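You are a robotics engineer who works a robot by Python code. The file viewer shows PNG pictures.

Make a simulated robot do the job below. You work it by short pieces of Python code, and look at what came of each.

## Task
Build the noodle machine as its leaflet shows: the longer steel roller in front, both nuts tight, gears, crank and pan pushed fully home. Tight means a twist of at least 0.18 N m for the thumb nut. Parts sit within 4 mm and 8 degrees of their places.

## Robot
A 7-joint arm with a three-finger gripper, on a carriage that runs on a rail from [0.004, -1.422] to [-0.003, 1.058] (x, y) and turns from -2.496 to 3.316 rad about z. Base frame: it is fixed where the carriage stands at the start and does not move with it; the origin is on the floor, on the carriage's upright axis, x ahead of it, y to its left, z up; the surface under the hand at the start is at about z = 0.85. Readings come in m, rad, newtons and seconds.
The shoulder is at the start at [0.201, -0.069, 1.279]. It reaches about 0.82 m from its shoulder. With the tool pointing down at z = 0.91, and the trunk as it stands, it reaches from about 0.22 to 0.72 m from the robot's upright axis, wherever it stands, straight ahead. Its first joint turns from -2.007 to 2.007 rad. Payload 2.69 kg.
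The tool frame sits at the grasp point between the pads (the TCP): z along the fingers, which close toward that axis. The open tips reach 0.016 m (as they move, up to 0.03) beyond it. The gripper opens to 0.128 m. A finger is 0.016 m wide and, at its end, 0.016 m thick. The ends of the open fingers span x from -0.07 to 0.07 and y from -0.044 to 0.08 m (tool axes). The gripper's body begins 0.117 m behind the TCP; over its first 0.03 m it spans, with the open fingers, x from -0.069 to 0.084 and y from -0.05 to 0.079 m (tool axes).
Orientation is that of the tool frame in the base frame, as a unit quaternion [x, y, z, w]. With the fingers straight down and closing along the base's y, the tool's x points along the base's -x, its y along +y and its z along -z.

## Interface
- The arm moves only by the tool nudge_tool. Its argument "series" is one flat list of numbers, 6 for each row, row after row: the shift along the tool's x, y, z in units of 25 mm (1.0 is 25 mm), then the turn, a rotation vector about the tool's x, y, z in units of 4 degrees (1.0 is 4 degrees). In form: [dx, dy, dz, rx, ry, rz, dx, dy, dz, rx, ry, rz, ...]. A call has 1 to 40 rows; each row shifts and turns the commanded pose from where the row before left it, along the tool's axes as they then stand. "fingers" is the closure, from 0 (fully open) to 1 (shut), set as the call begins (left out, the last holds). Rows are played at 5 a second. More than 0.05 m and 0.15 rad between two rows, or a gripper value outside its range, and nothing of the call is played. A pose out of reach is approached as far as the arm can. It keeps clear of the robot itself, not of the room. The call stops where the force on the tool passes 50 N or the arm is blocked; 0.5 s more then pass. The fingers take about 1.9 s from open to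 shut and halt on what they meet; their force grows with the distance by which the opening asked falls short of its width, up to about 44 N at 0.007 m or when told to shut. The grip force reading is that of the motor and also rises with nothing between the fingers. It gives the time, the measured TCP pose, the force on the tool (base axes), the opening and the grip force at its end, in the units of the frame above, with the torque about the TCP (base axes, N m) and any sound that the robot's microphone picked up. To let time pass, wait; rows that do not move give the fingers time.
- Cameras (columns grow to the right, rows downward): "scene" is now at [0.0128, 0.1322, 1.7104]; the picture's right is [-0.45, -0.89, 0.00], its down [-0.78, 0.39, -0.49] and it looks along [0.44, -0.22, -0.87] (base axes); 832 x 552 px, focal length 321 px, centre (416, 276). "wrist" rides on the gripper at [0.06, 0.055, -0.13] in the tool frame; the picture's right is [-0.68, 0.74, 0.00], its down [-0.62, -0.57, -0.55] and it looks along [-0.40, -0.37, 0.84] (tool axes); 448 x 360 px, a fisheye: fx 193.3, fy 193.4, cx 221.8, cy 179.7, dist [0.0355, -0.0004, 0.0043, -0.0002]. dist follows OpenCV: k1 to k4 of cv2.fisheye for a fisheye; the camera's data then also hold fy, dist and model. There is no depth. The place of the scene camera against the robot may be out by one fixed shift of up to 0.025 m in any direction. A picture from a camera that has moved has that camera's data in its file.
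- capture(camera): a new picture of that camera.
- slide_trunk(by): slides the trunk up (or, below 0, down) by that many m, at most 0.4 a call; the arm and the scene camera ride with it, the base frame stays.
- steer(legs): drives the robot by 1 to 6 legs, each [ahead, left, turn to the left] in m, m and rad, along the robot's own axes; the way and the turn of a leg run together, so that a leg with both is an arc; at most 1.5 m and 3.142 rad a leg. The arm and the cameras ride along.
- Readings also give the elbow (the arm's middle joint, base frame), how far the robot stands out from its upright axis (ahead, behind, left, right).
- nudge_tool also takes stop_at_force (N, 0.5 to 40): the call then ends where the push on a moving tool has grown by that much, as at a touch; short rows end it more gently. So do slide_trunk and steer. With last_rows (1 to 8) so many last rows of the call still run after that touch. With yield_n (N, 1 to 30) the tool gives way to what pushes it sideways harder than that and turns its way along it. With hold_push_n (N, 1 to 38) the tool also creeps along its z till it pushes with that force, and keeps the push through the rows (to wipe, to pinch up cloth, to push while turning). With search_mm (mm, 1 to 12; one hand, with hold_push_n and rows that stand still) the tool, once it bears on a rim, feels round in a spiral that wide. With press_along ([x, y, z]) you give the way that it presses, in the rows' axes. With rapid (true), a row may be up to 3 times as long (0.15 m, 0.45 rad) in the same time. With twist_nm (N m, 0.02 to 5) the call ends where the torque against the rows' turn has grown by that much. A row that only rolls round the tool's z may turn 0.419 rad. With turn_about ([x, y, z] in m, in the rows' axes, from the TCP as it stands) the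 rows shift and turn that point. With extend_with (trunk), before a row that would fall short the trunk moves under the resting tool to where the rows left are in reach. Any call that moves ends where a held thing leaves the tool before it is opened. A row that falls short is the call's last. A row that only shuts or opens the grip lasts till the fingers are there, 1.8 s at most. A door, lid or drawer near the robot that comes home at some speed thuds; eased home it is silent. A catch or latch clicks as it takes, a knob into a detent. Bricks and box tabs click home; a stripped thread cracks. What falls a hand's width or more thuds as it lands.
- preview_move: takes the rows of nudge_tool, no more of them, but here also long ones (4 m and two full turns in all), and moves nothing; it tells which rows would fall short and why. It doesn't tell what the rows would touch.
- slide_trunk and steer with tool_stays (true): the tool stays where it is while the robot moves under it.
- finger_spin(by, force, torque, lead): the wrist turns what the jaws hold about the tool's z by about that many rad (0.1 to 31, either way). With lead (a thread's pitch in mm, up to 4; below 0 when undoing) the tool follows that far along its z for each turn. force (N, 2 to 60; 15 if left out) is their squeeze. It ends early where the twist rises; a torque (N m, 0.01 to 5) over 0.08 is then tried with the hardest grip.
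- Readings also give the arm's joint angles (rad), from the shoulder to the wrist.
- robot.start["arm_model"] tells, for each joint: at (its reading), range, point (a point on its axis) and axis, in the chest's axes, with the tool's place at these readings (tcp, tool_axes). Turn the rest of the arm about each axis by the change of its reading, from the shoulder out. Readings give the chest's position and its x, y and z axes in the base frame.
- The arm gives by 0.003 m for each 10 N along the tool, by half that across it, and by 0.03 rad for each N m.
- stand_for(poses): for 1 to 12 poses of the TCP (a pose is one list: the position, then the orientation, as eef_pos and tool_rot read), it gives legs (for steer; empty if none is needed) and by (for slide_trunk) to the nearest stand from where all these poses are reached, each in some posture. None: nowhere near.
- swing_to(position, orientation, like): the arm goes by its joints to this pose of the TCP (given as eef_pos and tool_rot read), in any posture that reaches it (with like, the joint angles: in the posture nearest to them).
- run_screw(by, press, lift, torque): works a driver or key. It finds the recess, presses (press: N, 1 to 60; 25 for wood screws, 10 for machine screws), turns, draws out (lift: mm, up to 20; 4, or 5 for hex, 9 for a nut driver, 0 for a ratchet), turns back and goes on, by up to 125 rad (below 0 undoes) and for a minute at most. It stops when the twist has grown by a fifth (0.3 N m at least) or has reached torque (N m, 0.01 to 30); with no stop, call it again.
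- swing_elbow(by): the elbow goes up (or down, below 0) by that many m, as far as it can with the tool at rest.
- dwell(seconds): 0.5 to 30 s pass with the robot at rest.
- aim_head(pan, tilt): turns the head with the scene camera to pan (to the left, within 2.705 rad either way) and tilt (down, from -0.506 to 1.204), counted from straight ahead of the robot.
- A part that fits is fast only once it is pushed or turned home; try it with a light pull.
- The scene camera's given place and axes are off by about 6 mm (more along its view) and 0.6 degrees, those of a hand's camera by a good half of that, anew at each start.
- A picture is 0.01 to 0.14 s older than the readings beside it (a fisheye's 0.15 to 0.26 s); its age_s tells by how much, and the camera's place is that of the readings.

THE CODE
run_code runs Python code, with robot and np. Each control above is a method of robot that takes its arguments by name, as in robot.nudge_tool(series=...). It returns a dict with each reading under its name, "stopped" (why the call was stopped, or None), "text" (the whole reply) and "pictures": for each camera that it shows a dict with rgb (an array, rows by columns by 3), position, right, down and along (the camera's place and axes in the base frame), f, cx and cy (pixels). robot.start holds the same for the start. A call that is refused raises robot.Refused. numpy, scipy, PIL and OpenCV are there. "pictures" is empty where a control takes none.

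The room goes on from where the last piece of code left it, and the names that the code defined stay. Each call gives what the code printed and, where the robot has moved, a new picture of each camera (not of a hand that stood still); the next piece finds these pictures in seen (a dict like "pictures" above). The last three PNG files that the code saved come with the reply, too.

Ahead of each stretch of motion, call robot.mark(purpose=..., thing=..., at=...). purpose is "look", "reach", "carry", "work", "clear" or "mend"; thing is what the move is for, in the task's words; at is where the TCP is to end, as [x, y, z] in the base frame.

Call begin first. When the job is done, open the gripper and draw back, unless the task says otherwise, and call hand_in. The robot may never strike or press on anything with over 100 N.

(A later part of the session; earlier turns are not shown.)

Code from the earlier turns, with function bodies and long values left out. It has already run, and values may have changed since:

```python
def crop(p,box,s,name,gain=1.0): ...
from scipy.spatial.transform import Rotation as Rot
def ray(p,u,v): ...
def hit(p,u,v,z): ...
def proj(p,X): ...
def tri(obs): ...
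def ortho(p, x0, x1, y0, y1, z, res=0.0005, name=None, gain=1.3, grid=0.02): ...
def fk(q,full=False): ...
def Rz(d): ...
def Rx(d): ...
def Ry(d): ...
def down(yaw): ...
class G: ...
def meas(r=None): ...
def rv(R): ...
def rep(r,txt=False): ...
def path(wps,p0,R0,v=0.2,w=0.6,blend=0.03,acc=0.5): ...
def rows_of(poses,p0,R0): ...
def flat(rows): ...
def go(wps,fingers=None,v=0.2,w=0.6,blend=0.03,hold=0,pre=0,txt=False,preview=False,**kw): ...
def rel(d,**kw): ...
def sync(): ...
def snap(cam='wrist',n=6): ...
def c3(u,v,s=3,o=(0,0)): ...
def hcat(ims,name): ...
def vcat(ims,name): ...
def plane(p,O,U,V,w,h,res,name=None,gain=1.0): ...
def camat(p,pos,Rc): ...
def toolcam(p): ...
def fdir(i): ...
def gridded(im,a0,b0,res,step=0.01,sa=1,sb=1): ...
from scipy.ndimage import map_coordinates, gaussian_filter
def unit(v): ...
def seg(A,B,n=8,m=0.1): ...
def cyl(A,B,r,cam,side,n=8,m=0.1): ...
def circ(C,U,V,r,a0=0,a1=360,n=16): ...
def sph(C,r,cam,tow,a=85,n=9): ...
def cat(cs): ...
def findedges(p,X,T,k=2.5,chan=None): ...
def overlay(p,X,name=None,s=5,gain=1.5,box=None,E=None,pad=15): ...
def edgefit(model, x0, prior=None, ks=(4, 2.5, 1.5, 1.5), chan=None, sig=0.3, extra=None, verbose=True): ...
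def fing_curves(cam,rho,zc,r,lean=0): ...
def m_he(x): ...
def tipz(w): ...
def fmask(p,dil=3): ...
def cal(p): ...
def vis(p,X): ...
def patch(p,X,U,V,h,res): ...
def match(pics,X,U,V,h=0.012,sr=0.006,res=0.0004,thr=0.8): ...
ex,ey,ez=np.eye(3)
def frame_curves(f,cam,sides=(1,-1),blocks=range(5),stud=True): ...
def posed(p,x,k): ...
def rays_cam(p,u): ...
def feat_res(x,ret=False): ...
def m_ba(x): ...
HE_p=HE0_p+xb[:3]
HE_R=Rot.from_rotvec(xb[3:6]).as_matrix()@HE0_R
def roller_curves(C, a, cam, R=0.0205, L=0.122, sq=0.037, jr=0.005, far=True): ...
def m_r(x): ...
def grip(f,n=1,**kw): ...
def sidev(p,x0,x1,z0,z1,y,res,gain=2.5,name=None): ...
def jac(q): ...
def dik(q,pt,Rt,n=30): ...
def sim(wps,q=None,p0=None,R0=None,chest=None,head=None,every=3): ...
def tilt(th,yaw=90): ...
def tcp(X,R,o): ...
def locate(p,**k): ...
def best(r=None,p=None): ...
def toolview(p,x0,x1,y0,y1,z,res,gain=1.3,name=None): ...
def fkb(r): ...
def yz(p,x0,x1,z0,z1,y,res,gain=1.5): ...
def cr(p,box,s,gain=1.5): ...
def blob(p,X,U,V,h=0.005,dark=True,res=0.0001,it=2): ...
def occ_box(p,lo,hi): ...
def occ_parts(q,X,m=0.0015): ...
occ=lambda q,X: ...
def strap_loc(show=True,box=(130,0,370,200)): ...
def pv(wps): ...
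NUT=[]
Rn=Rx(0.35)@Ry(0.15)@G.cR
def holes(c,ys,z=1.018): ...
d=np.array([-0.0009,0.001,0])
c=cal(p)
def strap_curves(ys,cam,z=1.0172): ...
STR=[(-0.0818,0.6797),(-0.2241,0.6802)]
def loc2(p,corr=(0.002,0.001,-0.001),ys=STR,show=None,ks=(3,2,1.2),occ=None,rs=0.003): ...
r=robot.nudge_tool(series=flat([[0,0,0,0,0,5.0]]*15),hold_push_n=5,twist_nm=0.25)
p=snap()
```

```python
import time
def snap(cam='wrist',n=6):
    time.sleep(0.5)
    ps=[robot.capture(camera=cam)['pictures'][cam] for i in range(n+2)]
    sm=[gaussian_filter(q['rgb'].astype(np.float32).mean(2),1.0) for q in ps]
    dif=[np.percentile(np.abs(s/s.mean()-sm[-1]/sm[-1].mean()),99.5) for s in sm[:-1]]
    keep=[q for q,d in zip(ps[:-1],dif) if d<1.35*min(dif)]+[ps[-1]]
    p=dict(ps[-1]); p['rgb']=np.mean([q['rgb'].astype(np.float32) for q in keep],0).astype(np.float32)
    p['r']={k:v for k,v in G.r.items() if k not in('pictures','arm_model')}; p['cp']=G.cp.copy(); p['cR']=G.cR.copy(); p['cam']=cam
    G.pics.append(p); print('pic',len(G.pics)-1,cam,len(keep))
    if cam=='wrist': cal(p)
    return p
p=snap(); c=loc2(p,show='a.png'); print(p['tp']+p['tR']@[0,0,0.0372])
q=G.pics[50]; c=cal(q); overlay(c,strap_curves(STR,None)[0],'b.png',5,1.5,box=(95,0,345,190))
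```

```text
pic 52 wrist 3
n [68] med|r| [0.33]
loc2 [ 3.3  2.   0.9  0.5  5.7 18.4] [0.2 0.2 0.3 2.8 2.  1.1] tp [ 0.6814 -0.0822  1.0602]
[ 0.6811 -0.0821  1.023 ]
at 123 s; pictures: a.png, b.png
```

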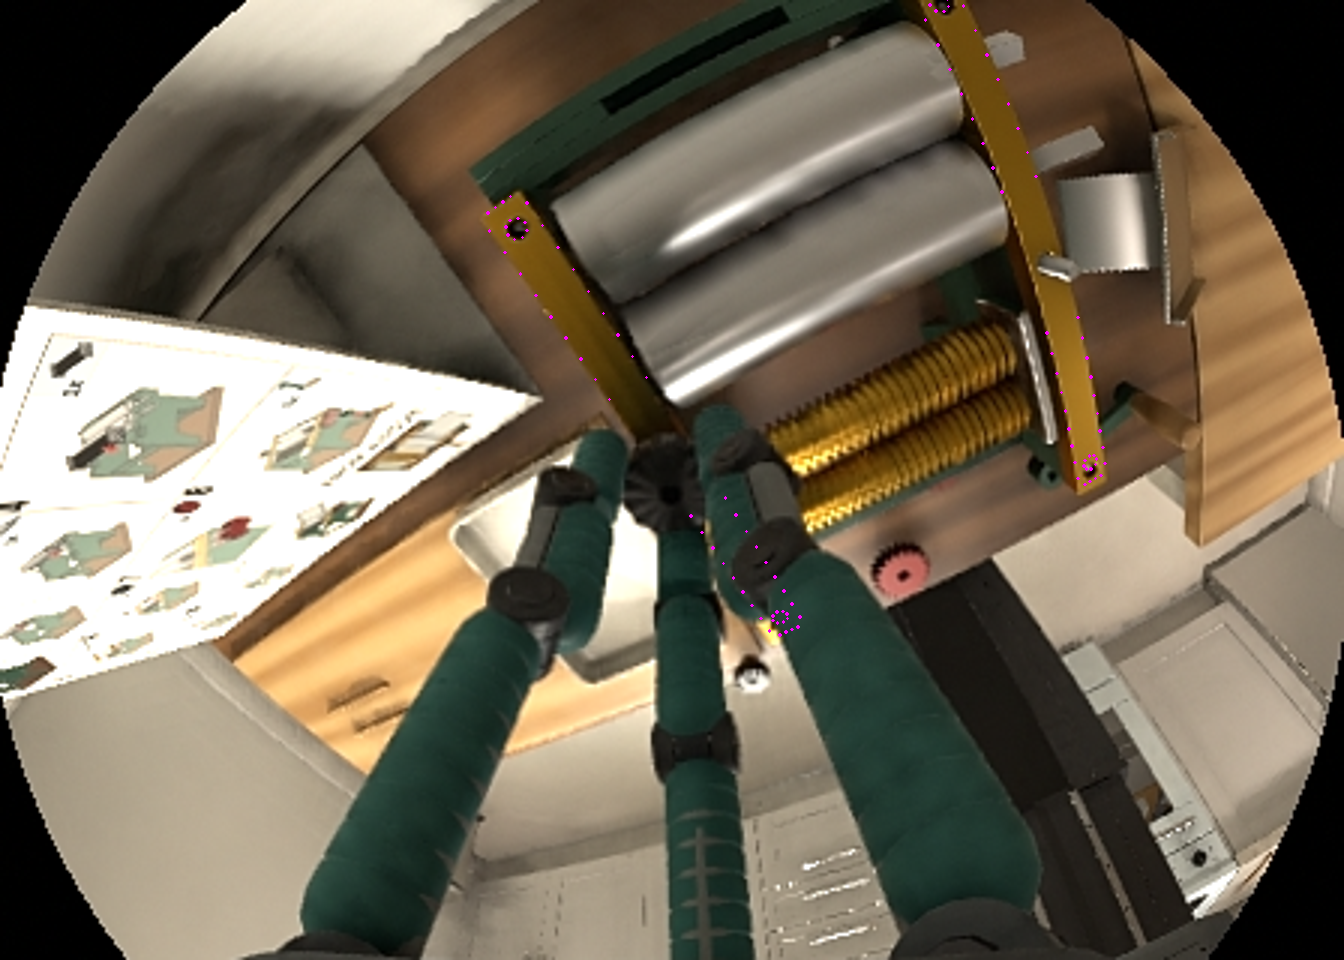

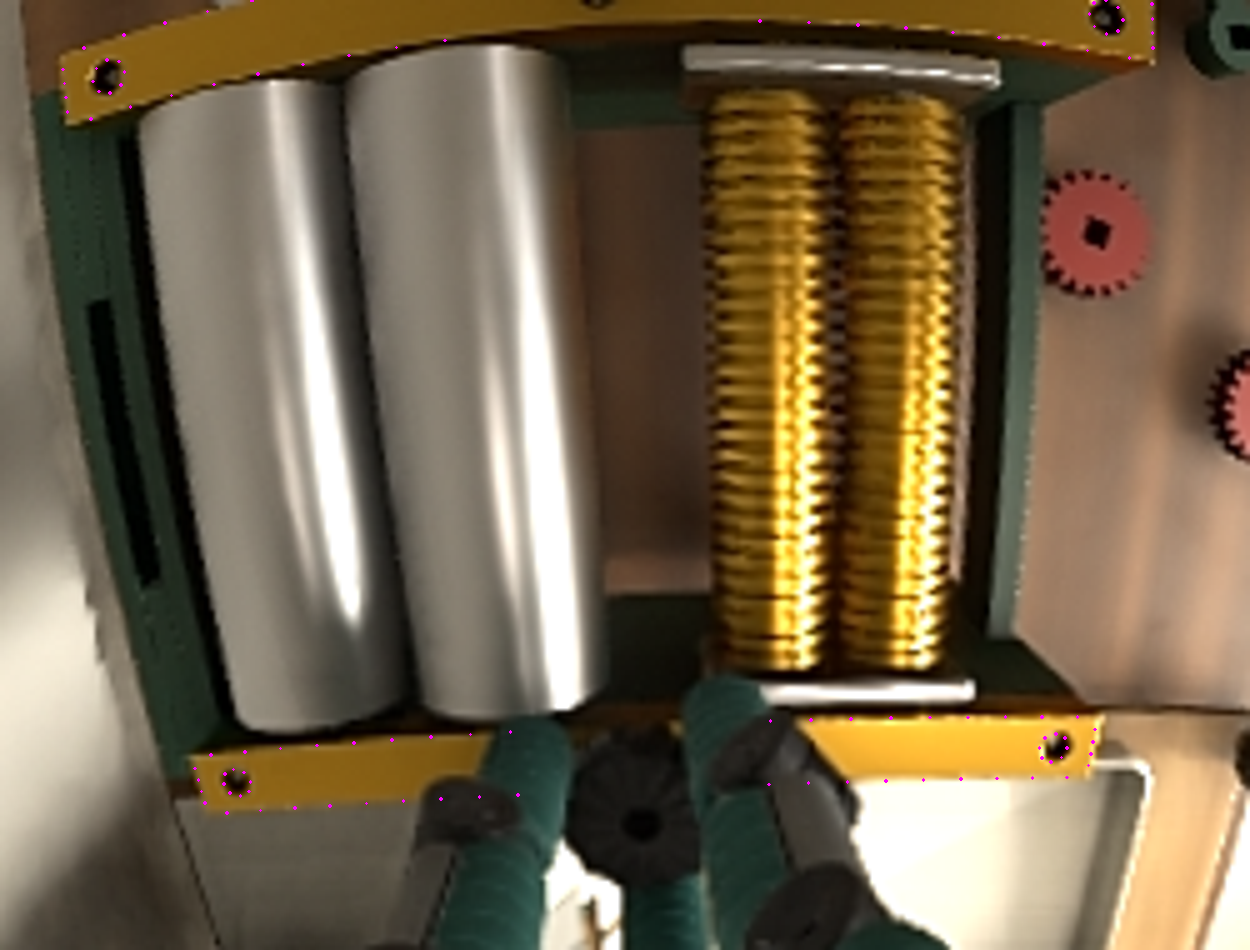

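```python
r=robot.finger_spin(by=31,force=20,torque=0.28,lead=1.0); rep(r,True)
G.cp,G.cR=best()
p=snap(); c=loc2(p,show='a.png'); print(p['tp']+p['tR']@[0,0,0.0372])
toolview(p,-0.04,0.04,-0.03,0.03,0.0096,0.0001,2.5,'b.png')
```

```text
t=177.1 pos [ 0.678  -0.0846  1.0544] fk [ 0.6774 -0.0853  1.0535] cmd [ 0.6783 -0.0848  1.0598] dR [  -0.34    0.4  -132.98] F [0.7, 0.1, -0.2] T [0.03, 0.01, 0.02] w 0.04 ff 0.0 stop the twist at the wrist rose to the torque asked for
time: 177.1
eef_pos: [0.678, -0.0846, 1.0544]
tool_rot: [0.026, 1.0, 0.001, -0.002]
ft_force: [0.7, 0.1, -0.2]
mean force: [-0.42, 0.05, -0.07]
torque: [0.03, 0.01, 0.02]
gripper_width: 0.04
finger_force: 0.0
joint angles: [-0.136, -0.124, 1.0, 1.117, -0.33, 1.208, -0.023]
elbow: [0.469, -0.1417, 1.4246]
trunk travel left (down, up): [-0.916, 0.074]
robot x, y, heading: [0.0004, -0.2269, 0.0]
stands out: [0.748, 0.218, 1.497, 1.404]
chest position: [0.0019, -0.2273, 1.3001]
chest axes: [[1.0, -0.0018, 0.0], [0.0018, 1.0, 0.0], [0.0, 0.0, 1.0]]
head pan, tilt: [-0.464, 1.054]
fingers rolled: 20.019
strokes: 9
stopped: the twist at the wrist rose to the torque asked for
pic 53 wrist 6
n [71] med|r| [0.2]
loc2 [ 1.5  0.5 -2.8  4.4 -4.2  5. ] [0.2 0.1 0.5 2.7 1.6 1.2] tp [ 0.6787 -0.0849  1.051 ]
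[ 0.6787 -0.0847  1.0138]
at 177 s; pictures: scene, wrist, a.png, b.png
```

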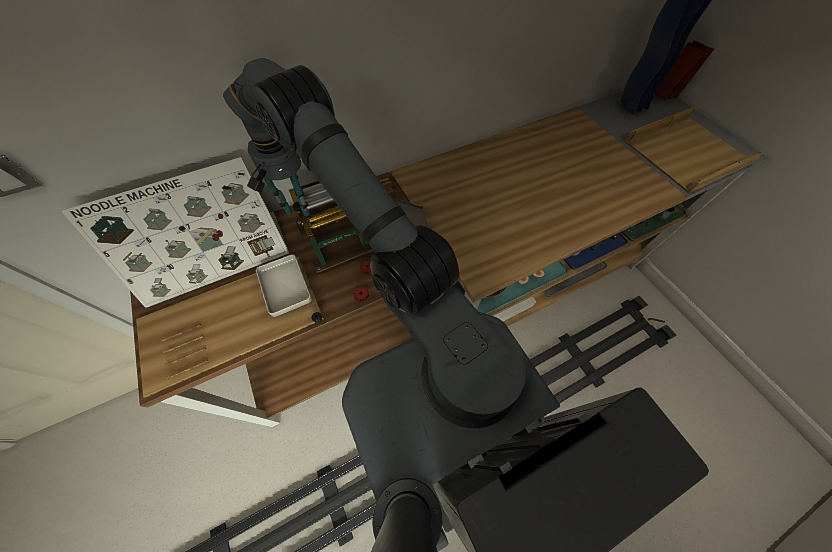

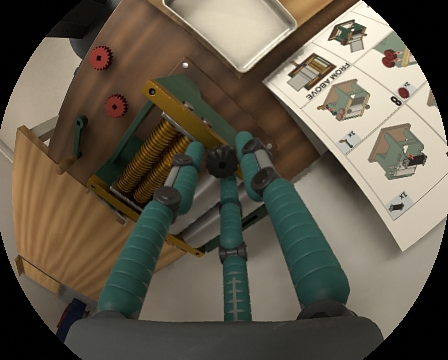

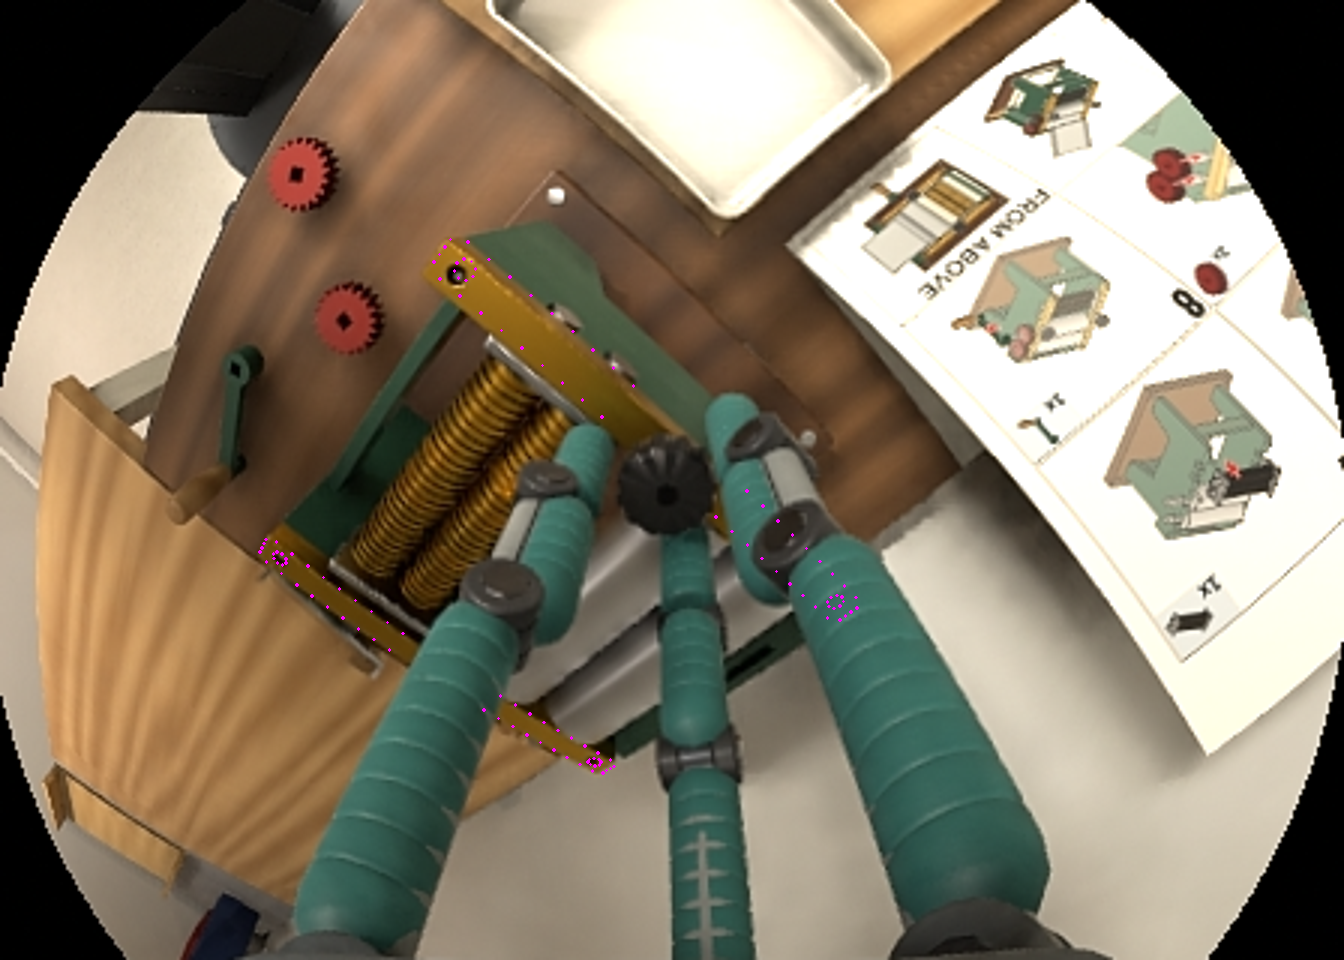

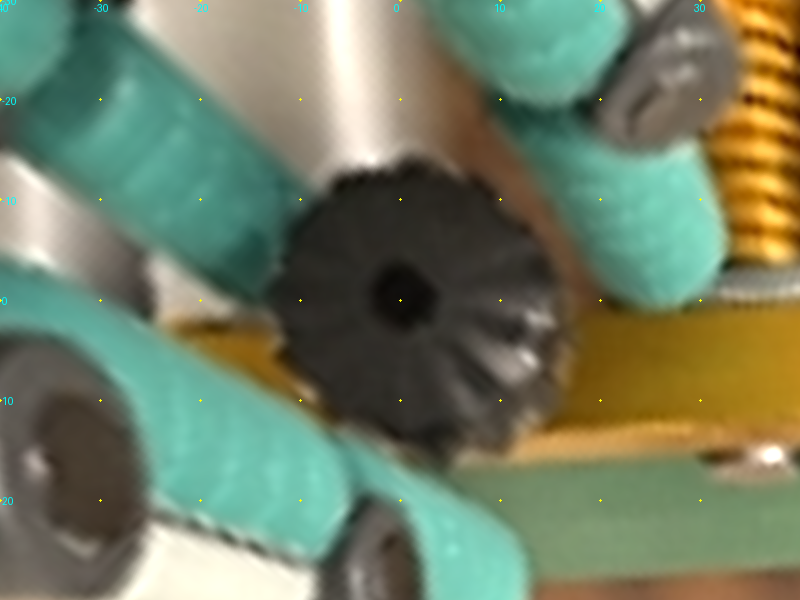

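```python
W30=p
N=NUT[1]+[-0.002,-0.001,0]
robot.mark(purpose='reach',thing='second thumb nut',at=list(N+[0,0,0.010]))
go([(G.cp+[0,0,0.045],G.cR),((0.53,-0.04,1.075),down(0)),(N+[0,0,0.05],down(0))],blend=0.025,fingers=0.66,hold=1)
W31=snap(); print(W31['tp'],np.degrees(rv(W31['tR']@G.cR.T)))
zt=W31['tp'][2]-0.8857; toolview(W31,-0.04,0.04,-0.03,0.03,zt,0.0001,2.0,'a.png'); hN,_=blob(toolcam(W31),(0,0,zt),ex,ey,0.007,it=3); print(hN,_)
V=np.array([0.685-0.844,0,0.85-1.108]);V/=np.linalg.norm(V)
plane(cal(W30),np.array((0.844,0.23,1.113))+V*0.11,(0,-1,0),V,0.23,0.20,0.0002,'b.png')
```

```text
t=179.9 pos [ 0.4223 -0.0086  0.9348] fk [ 0.4218 -0.0093  0.9347] cmd [ 0.4218 -0.0111  0.9354] dR [-0.11  0.   -0.34] F [0.2, -0.3, -0.4] T [-0.03, 0.02, 0.02] w 0.043 ff 0.1 stop None
   extra {"joints allow a turn about the tool's z of": [5.411, -6.283]}
pic 54 wrist 4
[ 0.4215 -0.009   0.9349] [-0.0824  0.0205 -0.3351]
[-0.0015 -0.0024  0.0492] 0.005953737391372493
at 180 s; pictures: scene, wrist, a.png, b.png
```

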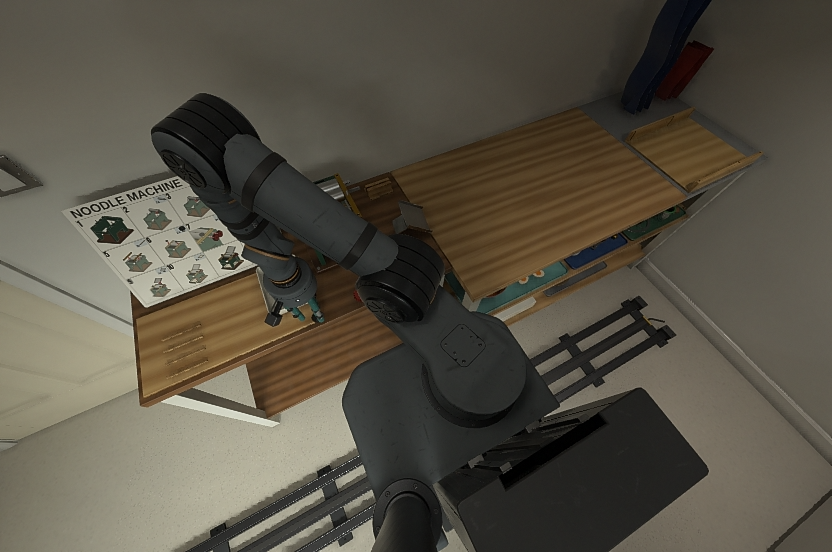

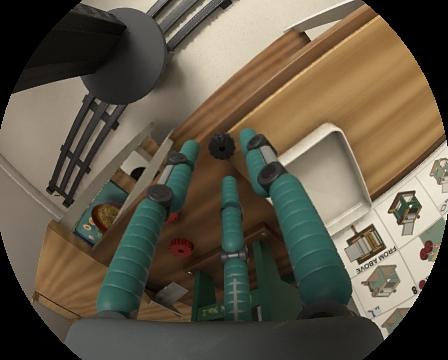

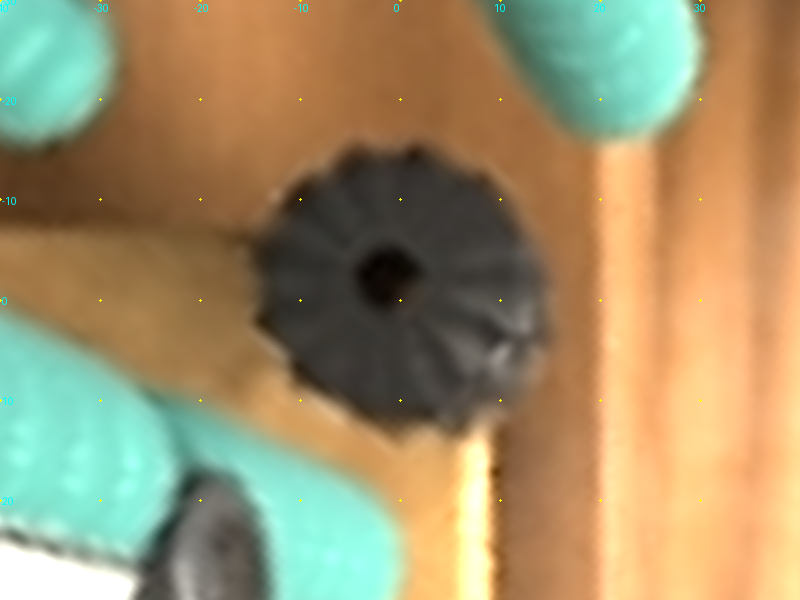

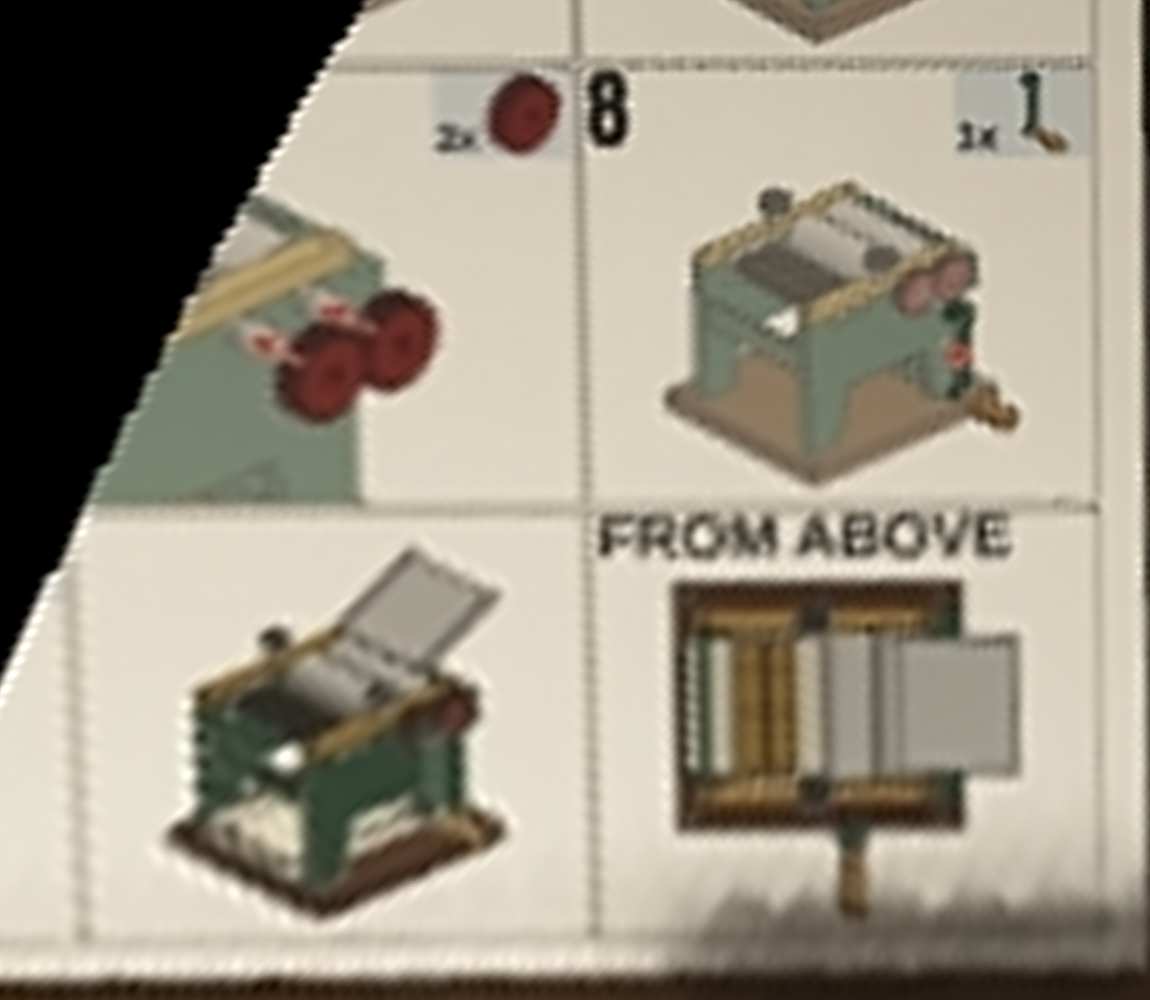

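```python
G.cp=W31['tp'].copy(); G.cR=Rz(-0.3)@G.cR; d=G.cR@np.array([hN[0]+0.0002,hN[1]+0.0002,0]); dz=0.8955-G.cp[2]
go([(G.cp+d+[0,0,-0.01],None),(G.cp+d+[0,0,dz],None)],v=0.06,blend=0.01)
grip(1.0,2)
W32=snap(); print(W32['tp'],blob(toolcam(W32),(0,0,0.0096),ex,ey,0.005,it=3))
if 0.024<G.r['gripper_width']<0.029:
    G.cp=W32['tp'].copy(); Rn=down(130)
    robot.mark(purpose='carry',thing='second thumb nut',at=[0.679,-0.226,1.06])
    wps=[(G.cp+[0,0,0.05],G.cR),((0.52,-0.15,1.07),down(70)),((0.672,-0.222,1.105),Rn),((0.6785,-0.226,1.08),Rn)]
    go(wps,w=0.7,blend=0.03,hold=1)
    W33=snap(); c=cal(W33); print(W33['tp']+W33['tR']@[0,0,0.0372],np.degrees(rv(W33['tR']@G.cR.T)))
    crop(W33,(0,0,448,360),3,'a.png',1.5)
    ortho(c,0.58,0.78,-0.28,-0.205,1.0178,0.00014,None,1.8,0.01).rotate(-90,expand=True).save('b.png')
```

```text
t=181.0 pos [ 0.4248 -0.0127  0.8962] fk [ 0.4248 -0.0126  0.8959] cmd [ 0.4228 -0.0112  0.8955] dR [ 0.    0.23 -0.04] F [-0.6, 0.1, -0.2] T [0.01, -0.03, 0.0] w 0.043 ff 0.1 stop None
   extra {"joints allow a turn about the tool's z of": [5.585, -6.283]}
t=182.1 pos [ 0.4235 -0.0128  0.8964] fk [ 0.4244 -0.0129  0.896 ] cmd [ 0.4228 -0.0112  0.8955] dR [ 0.    0.11 -0.04] F [-0.1, -0.4, 0.8] T [-0.01, -0.01, -0.03] w 0.0261 ff 43.4 stop None
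   extra {'mean force': [-0.06, -0.09, 0.04], "joints allow a turn about the tool's z of": [5.585, -6.283]}
pic 55 wrist 4
[ 0.4238 -0.0128  0.8959] (array([0.0006, 0.0008, 0.0096]), np.float64(0.006176265599880358))
t=186.8 pos [ 0.6788 -0.2236  1.0823] fk [ 0.679  -0.2254  1.0815] cmd [ 0.6785 -0.226   1.08  ] dR [-0.05 -0.1   0.2 ] F [-0.1, -0.1, -0.5] T [-0.05, -0.01, 0.01] w 0.0261 ff 43.8 stop None
   extra {"joints allow a turn about the tool's z of": [5.934, -0.524]}
pic 56 wrist 3
[ 0.6791 -0.2249  1.0444] [-0.0677 -0.0683  0.1946]
at 187 s; pictures: scene, wrist, a.png, b.png
```

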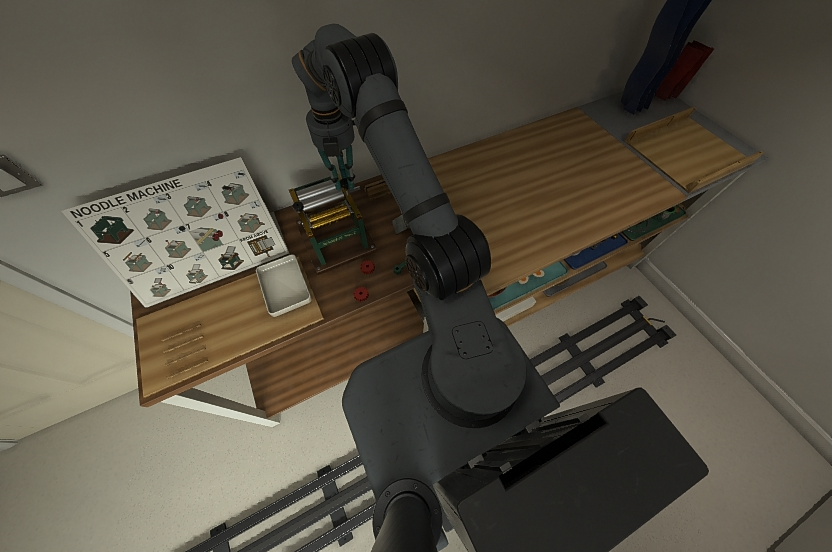

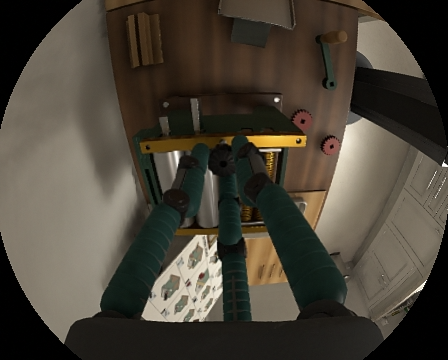

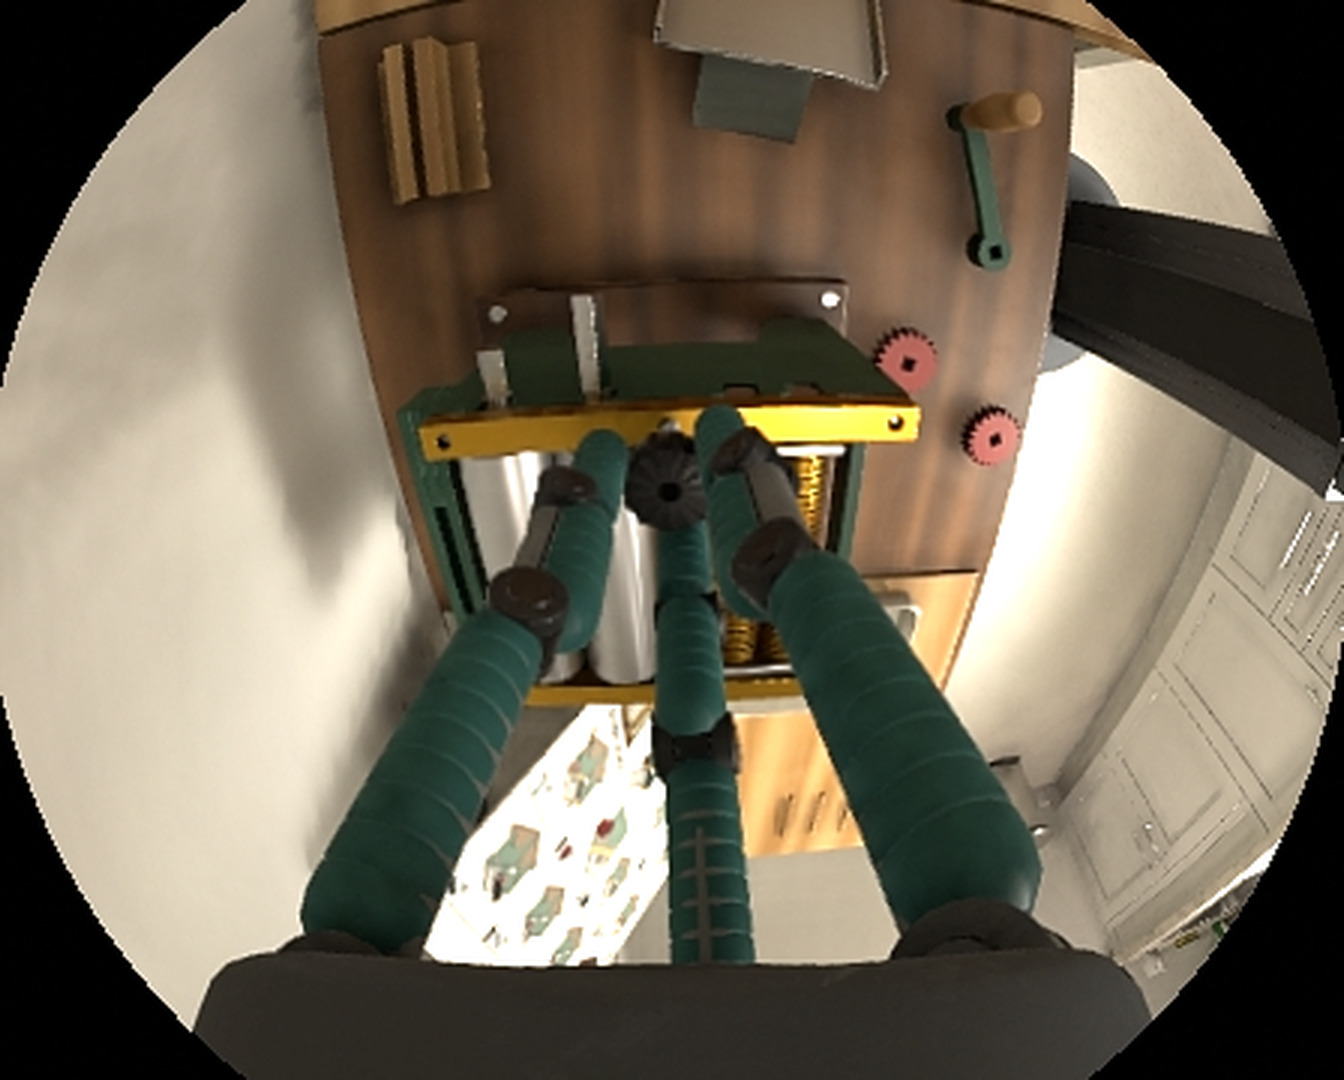

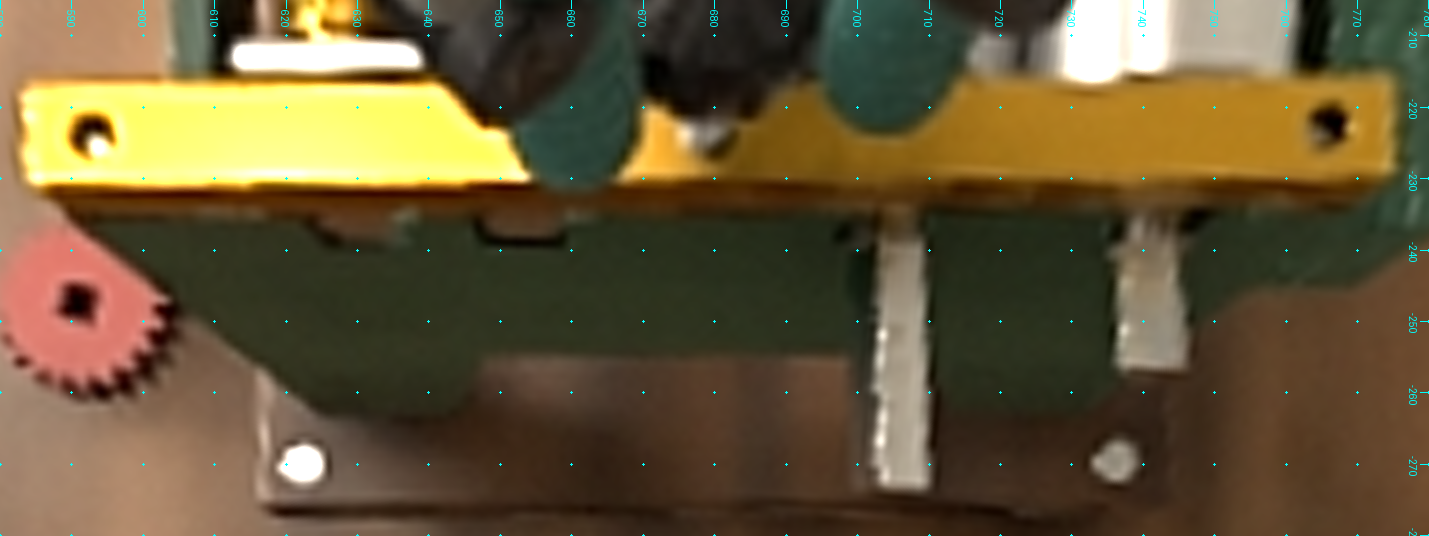

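```python
d=np.array([0.0004,0.0003,0])
go([(G.cp+d+[0,0,-0.004],None),(G.cp+d+[0,0,-0.026],None)],v=0.015,stop_at_force=4)
p=snap(); c=cal(p)
print(p['tp']+p['tR']@[0,0,0.0372],np.degrees(rv(p['tR']@down(130).T)))
ortho(c,0.58,0.78,-0.28,-0.205,1.0178,0.00014,None,1.8,0.01).rotate(-90,expand=True).save('b.png'); W34=p
```

```text
t=188.4 pos [ 0.6794 -0.2243  1.0701] fk [ 0.6787 -0.2236  1.0692] cmd [ 0.6789 -0.2257  1.054 ] dR [-0.1   0.05  0.1 ] F [0.1, -0.2, -0.8] T [-0.02, 0.03, 0.03] w 0.0261 ff 43.9 stop stopped in row 6: the force on the tool changed by as much as was asked; the commanded pose now lies on the row's line, as far along as the tool got
   extra {"joints allow a turn about the tool's z of": [5.76, -0.524], 'stopped in row 6': "the force on the tool changed by as much as was asked; the commanded pose now lies on the row's line, as far along as the tool got"}
pic 57 wrist 5
[ 0.6789 -0.2239  1.0327] [-0.0799  0.0606  0.1155]
at 188 s; pictures: scene, wrist, b.png
```

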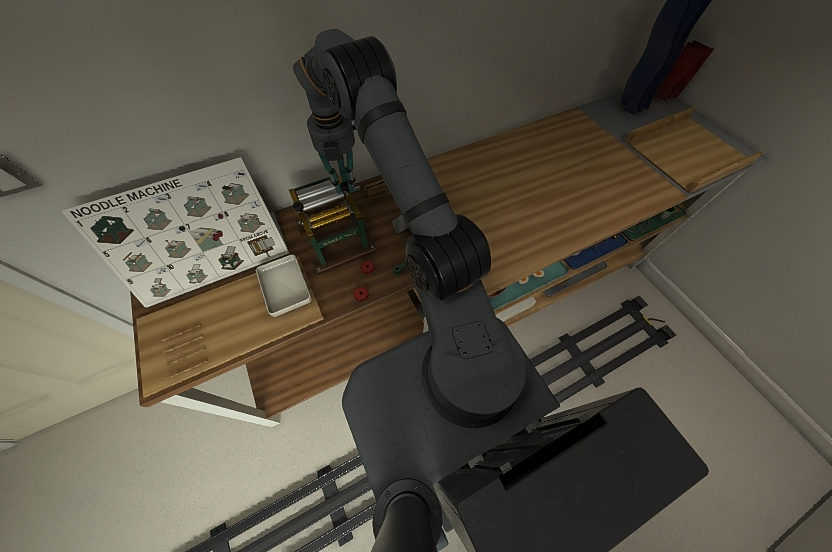

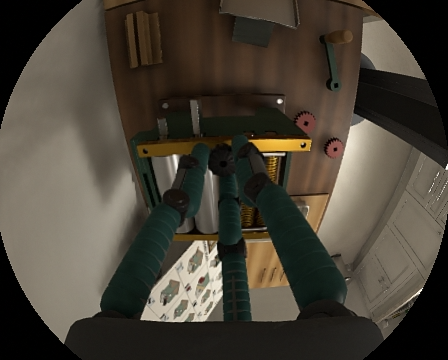

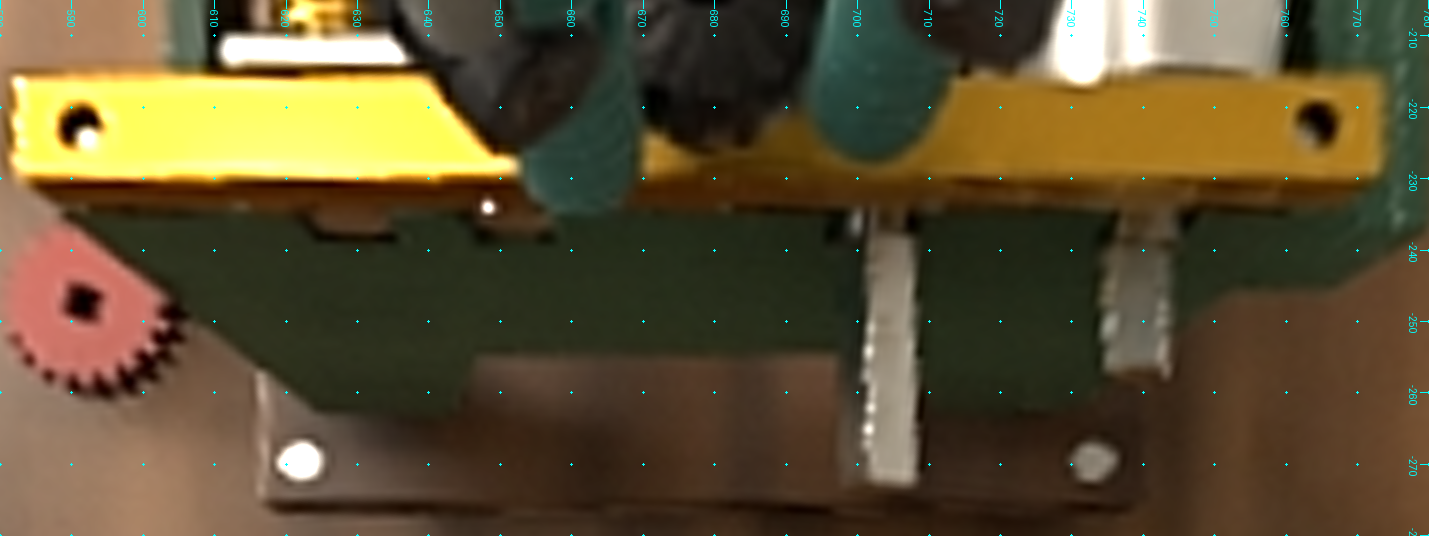

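```python
robot.mark(purpose='work',thing='second thumb nut',at=[0.679,-0.225,1.055])
r=robot.nudge_tool(series=[0.]*12,hold_push_n=6,search_mm=2.5); rep(r,True)
G.cp=best()[0]
p=snap(); c=cal(p)
print(p['tp']+p['tR']@[0,0,0.0372],np.degrees(rv(p['tR']@down(130).T)),blob(toolcam(p),(0,0,0.0096),ex,ey,0.005,it=3))
ortho(c,0.58,0.78,-0.28,-0.205,1.0178,0.00014,None,1.8,0.01).rotate(-90,expand=True).save('b.png'); W35=p
```

```text
t=206.0 pos [ 0.6794 -0.2255  1.0611] fk [ 0.6793 -0.2241  1.0609] cmd [ 0.6794 -0.2243  1.0701] dR [-0.1  -0.21  1.07] F [0.1, -5.3, 6.4] T [0.04, 0.07, -0.03] w 0.0261 ff 43.8 stop None
time: 206.0
eef_pos: [0.6794, -0.2255, 1.0611]
tool_rot: [0.91, -0.414, 0.002, 0.0]
ft_force: [0.1, -5.3, 6.4]
mean force: [0.93, -0.79, 4.95]
torque: [0.04, 0.07, -0.03]
gripper_width: 0.0261
finger_force: 43.8
joint angles: [0.22, -0.307, 0.935, 1.227, -0.314, 1.141, -2.515]
elbow: [0.4636, -0.2417, 1.4392]
joints allow a turn about the tool's z of: [5.76, -0.524]
the tool went since the first touch: [-0.0001, 0.0, 0.0]
trunk travel left (down, up): [-0.916, 0.074]
robot x, y, heading: [0.0004, -0.2269, 0.0]
stands out: [0.747, 0.218, 1.497, 1.404]
chest position: [0.001, -0.2291, 1.2995]
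chest axes: [[1.0, -0.002, 0.0007], [0.002, 1.0, 0.0009], [-0.0007, -0.0009, 1.0]]
head pan, tilt: [-0.464, 1.054]
pic 58 wrist 5
[ 0.6795 -0.2245  1.0236] [-0.0554 -0.2767  1.2045] (array([0.0006, 0.001 , 0.0096]), np.float64(0.006042889221473819))
at 206 s; pictures: scene, wrist, b.png
```

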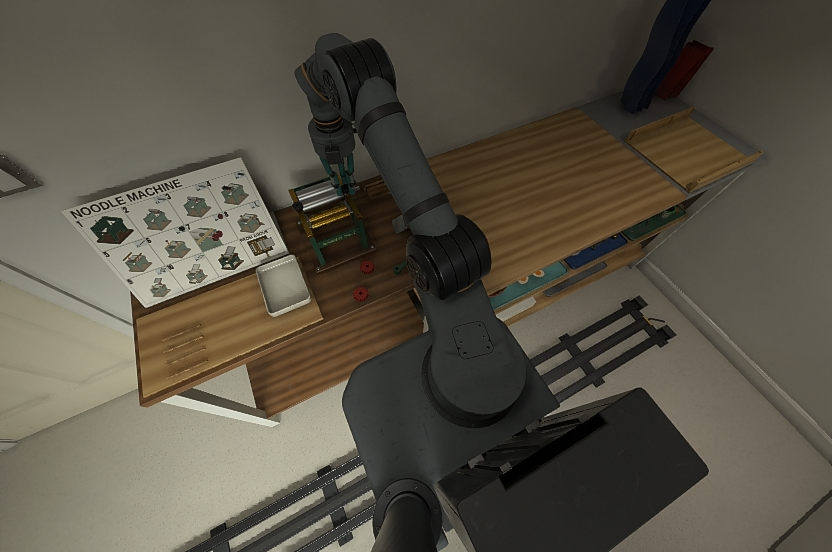

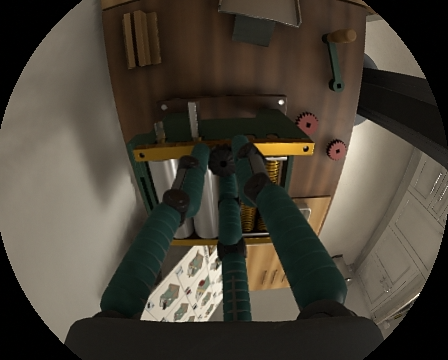

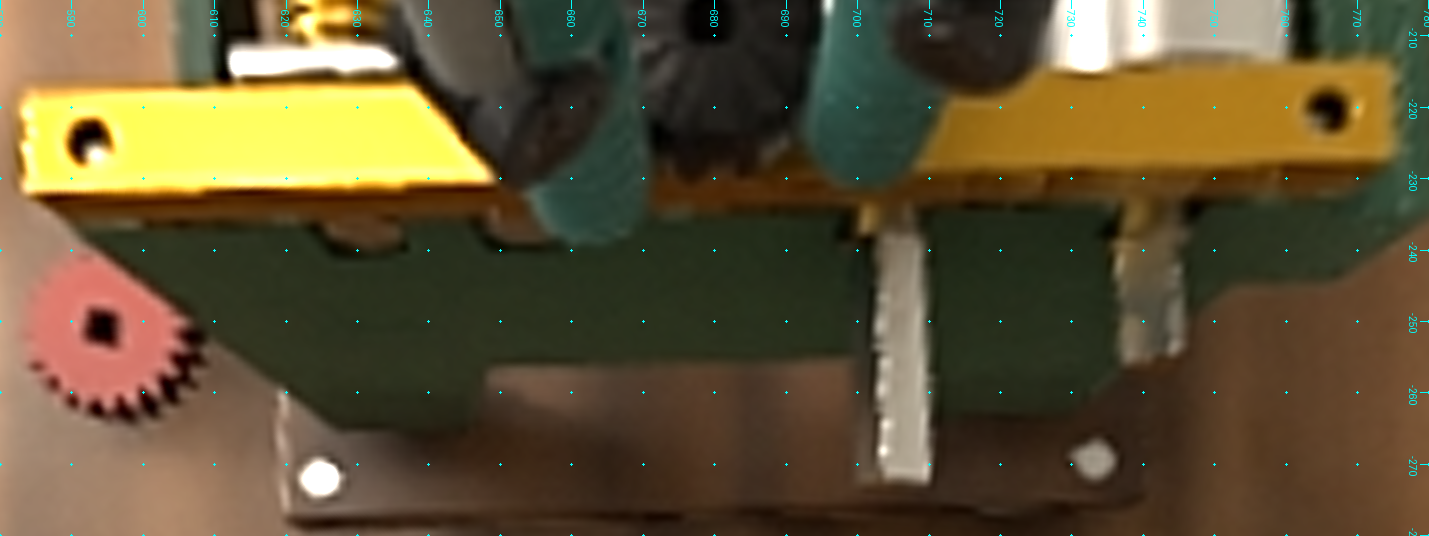

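```python
sh=list(G.cR.T@np.array([0,-0.0012,0])/0.025)
r=robot.nudge_tool(series=flat([sh+[0,0,0]]+[[0,0,0,0,0,5.0]]*15),hold_push_n=5,twist_nm=0.25); rep(r)
if not r['stopped'] and np.hypot(*r['ft_force'][:2])<6:
    r=robot.finger_spin(by=31,force=20,torque=0.28,lead=1.25); rep(r,True)
G.cp,G.cR=best()
W36=snap(); print(W36['tp'],blob(toolcam(W36),(0,0,0.0096),ex,ey,0.005,it=3))
crop(W36,(0,0,448,360),3,'a.png',1.5)
toolview(W36,-0.04,0.04,-0.03,0.03,0.0096,0.0001,2.5,'b.png')
```

```text
t=209.6 pos [ 0.6767 -0.2239  1.059 ] fk [ 0.6783 -0.224   1.0596] cmd [ 0.6793 -0.2245  1.061 ] dR [ 0.06 -0.16 60.67] F [-0.4, -4.8, 6.2] T [0.04, 0.11, -0.01] w 0.0261 ff 44.2 stop None
   extra {"joints allow a turn about the tool's z of": [0.524, -5.76]}
t=262.3 pos [ 0.6784 -0.2229  1.0568] fk [ 0.6776 -0.2254  1.0552] cmd [ 0.6793 -0.2245  1.061 ] dR [  -0.14    0.06 -145.06] F [-0.1, 0.1, -0.1] T [0.01, -0.01, -0.01] w 0.0388 ff 0.2 stop the twist at the wrist rose to the torque asked for
time: 262.3
eef_pos: [0.6784, -0.2229, 1.0568]
tool_rot: [0.131, 0.991, 0.0, -0.001]
ft_force: [-0.1, 0.1, -0.1]
mean force: [0.53, -0.29, 0.46]
torque: [0.01, -0.01, -0.01]
gripper_width: 0.0388
finger_force: 0.2
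joint angles: [0.005, -0.017, 0.929, 1.265, -0.304, 1.114, -0.026]
elbow: [0.4677, -0.2259, 1.4431]
trunk travel left (down, up): [-0.916, 0.074]
robot x, y, heading: [0.0004, -0.2269, 0.0]
stands out: [0.75, 0.219, 1.497, 1.404]
chest position: [0.0013, -0.2276, 1.2985]
chest axes: [[1.0, -0.0018, 0.0], [0.0018, 1.0, 0.0], [0.0, 0.0, 1.0]]
head pan, tilt: [-0.464, 1.054]
fingers rolled: 19.967
strokes: 9
stopped: the twist at the wrist rose to the torque asked for
pic 59 wrist 2
[ 0.6775 -0.2245  1.056 ] (array([0.0006, 0.    , 0.0096]), np.float64(0.00619170757481131))
at 262 s; pictures: scene, wrist, a.png, b.png
```

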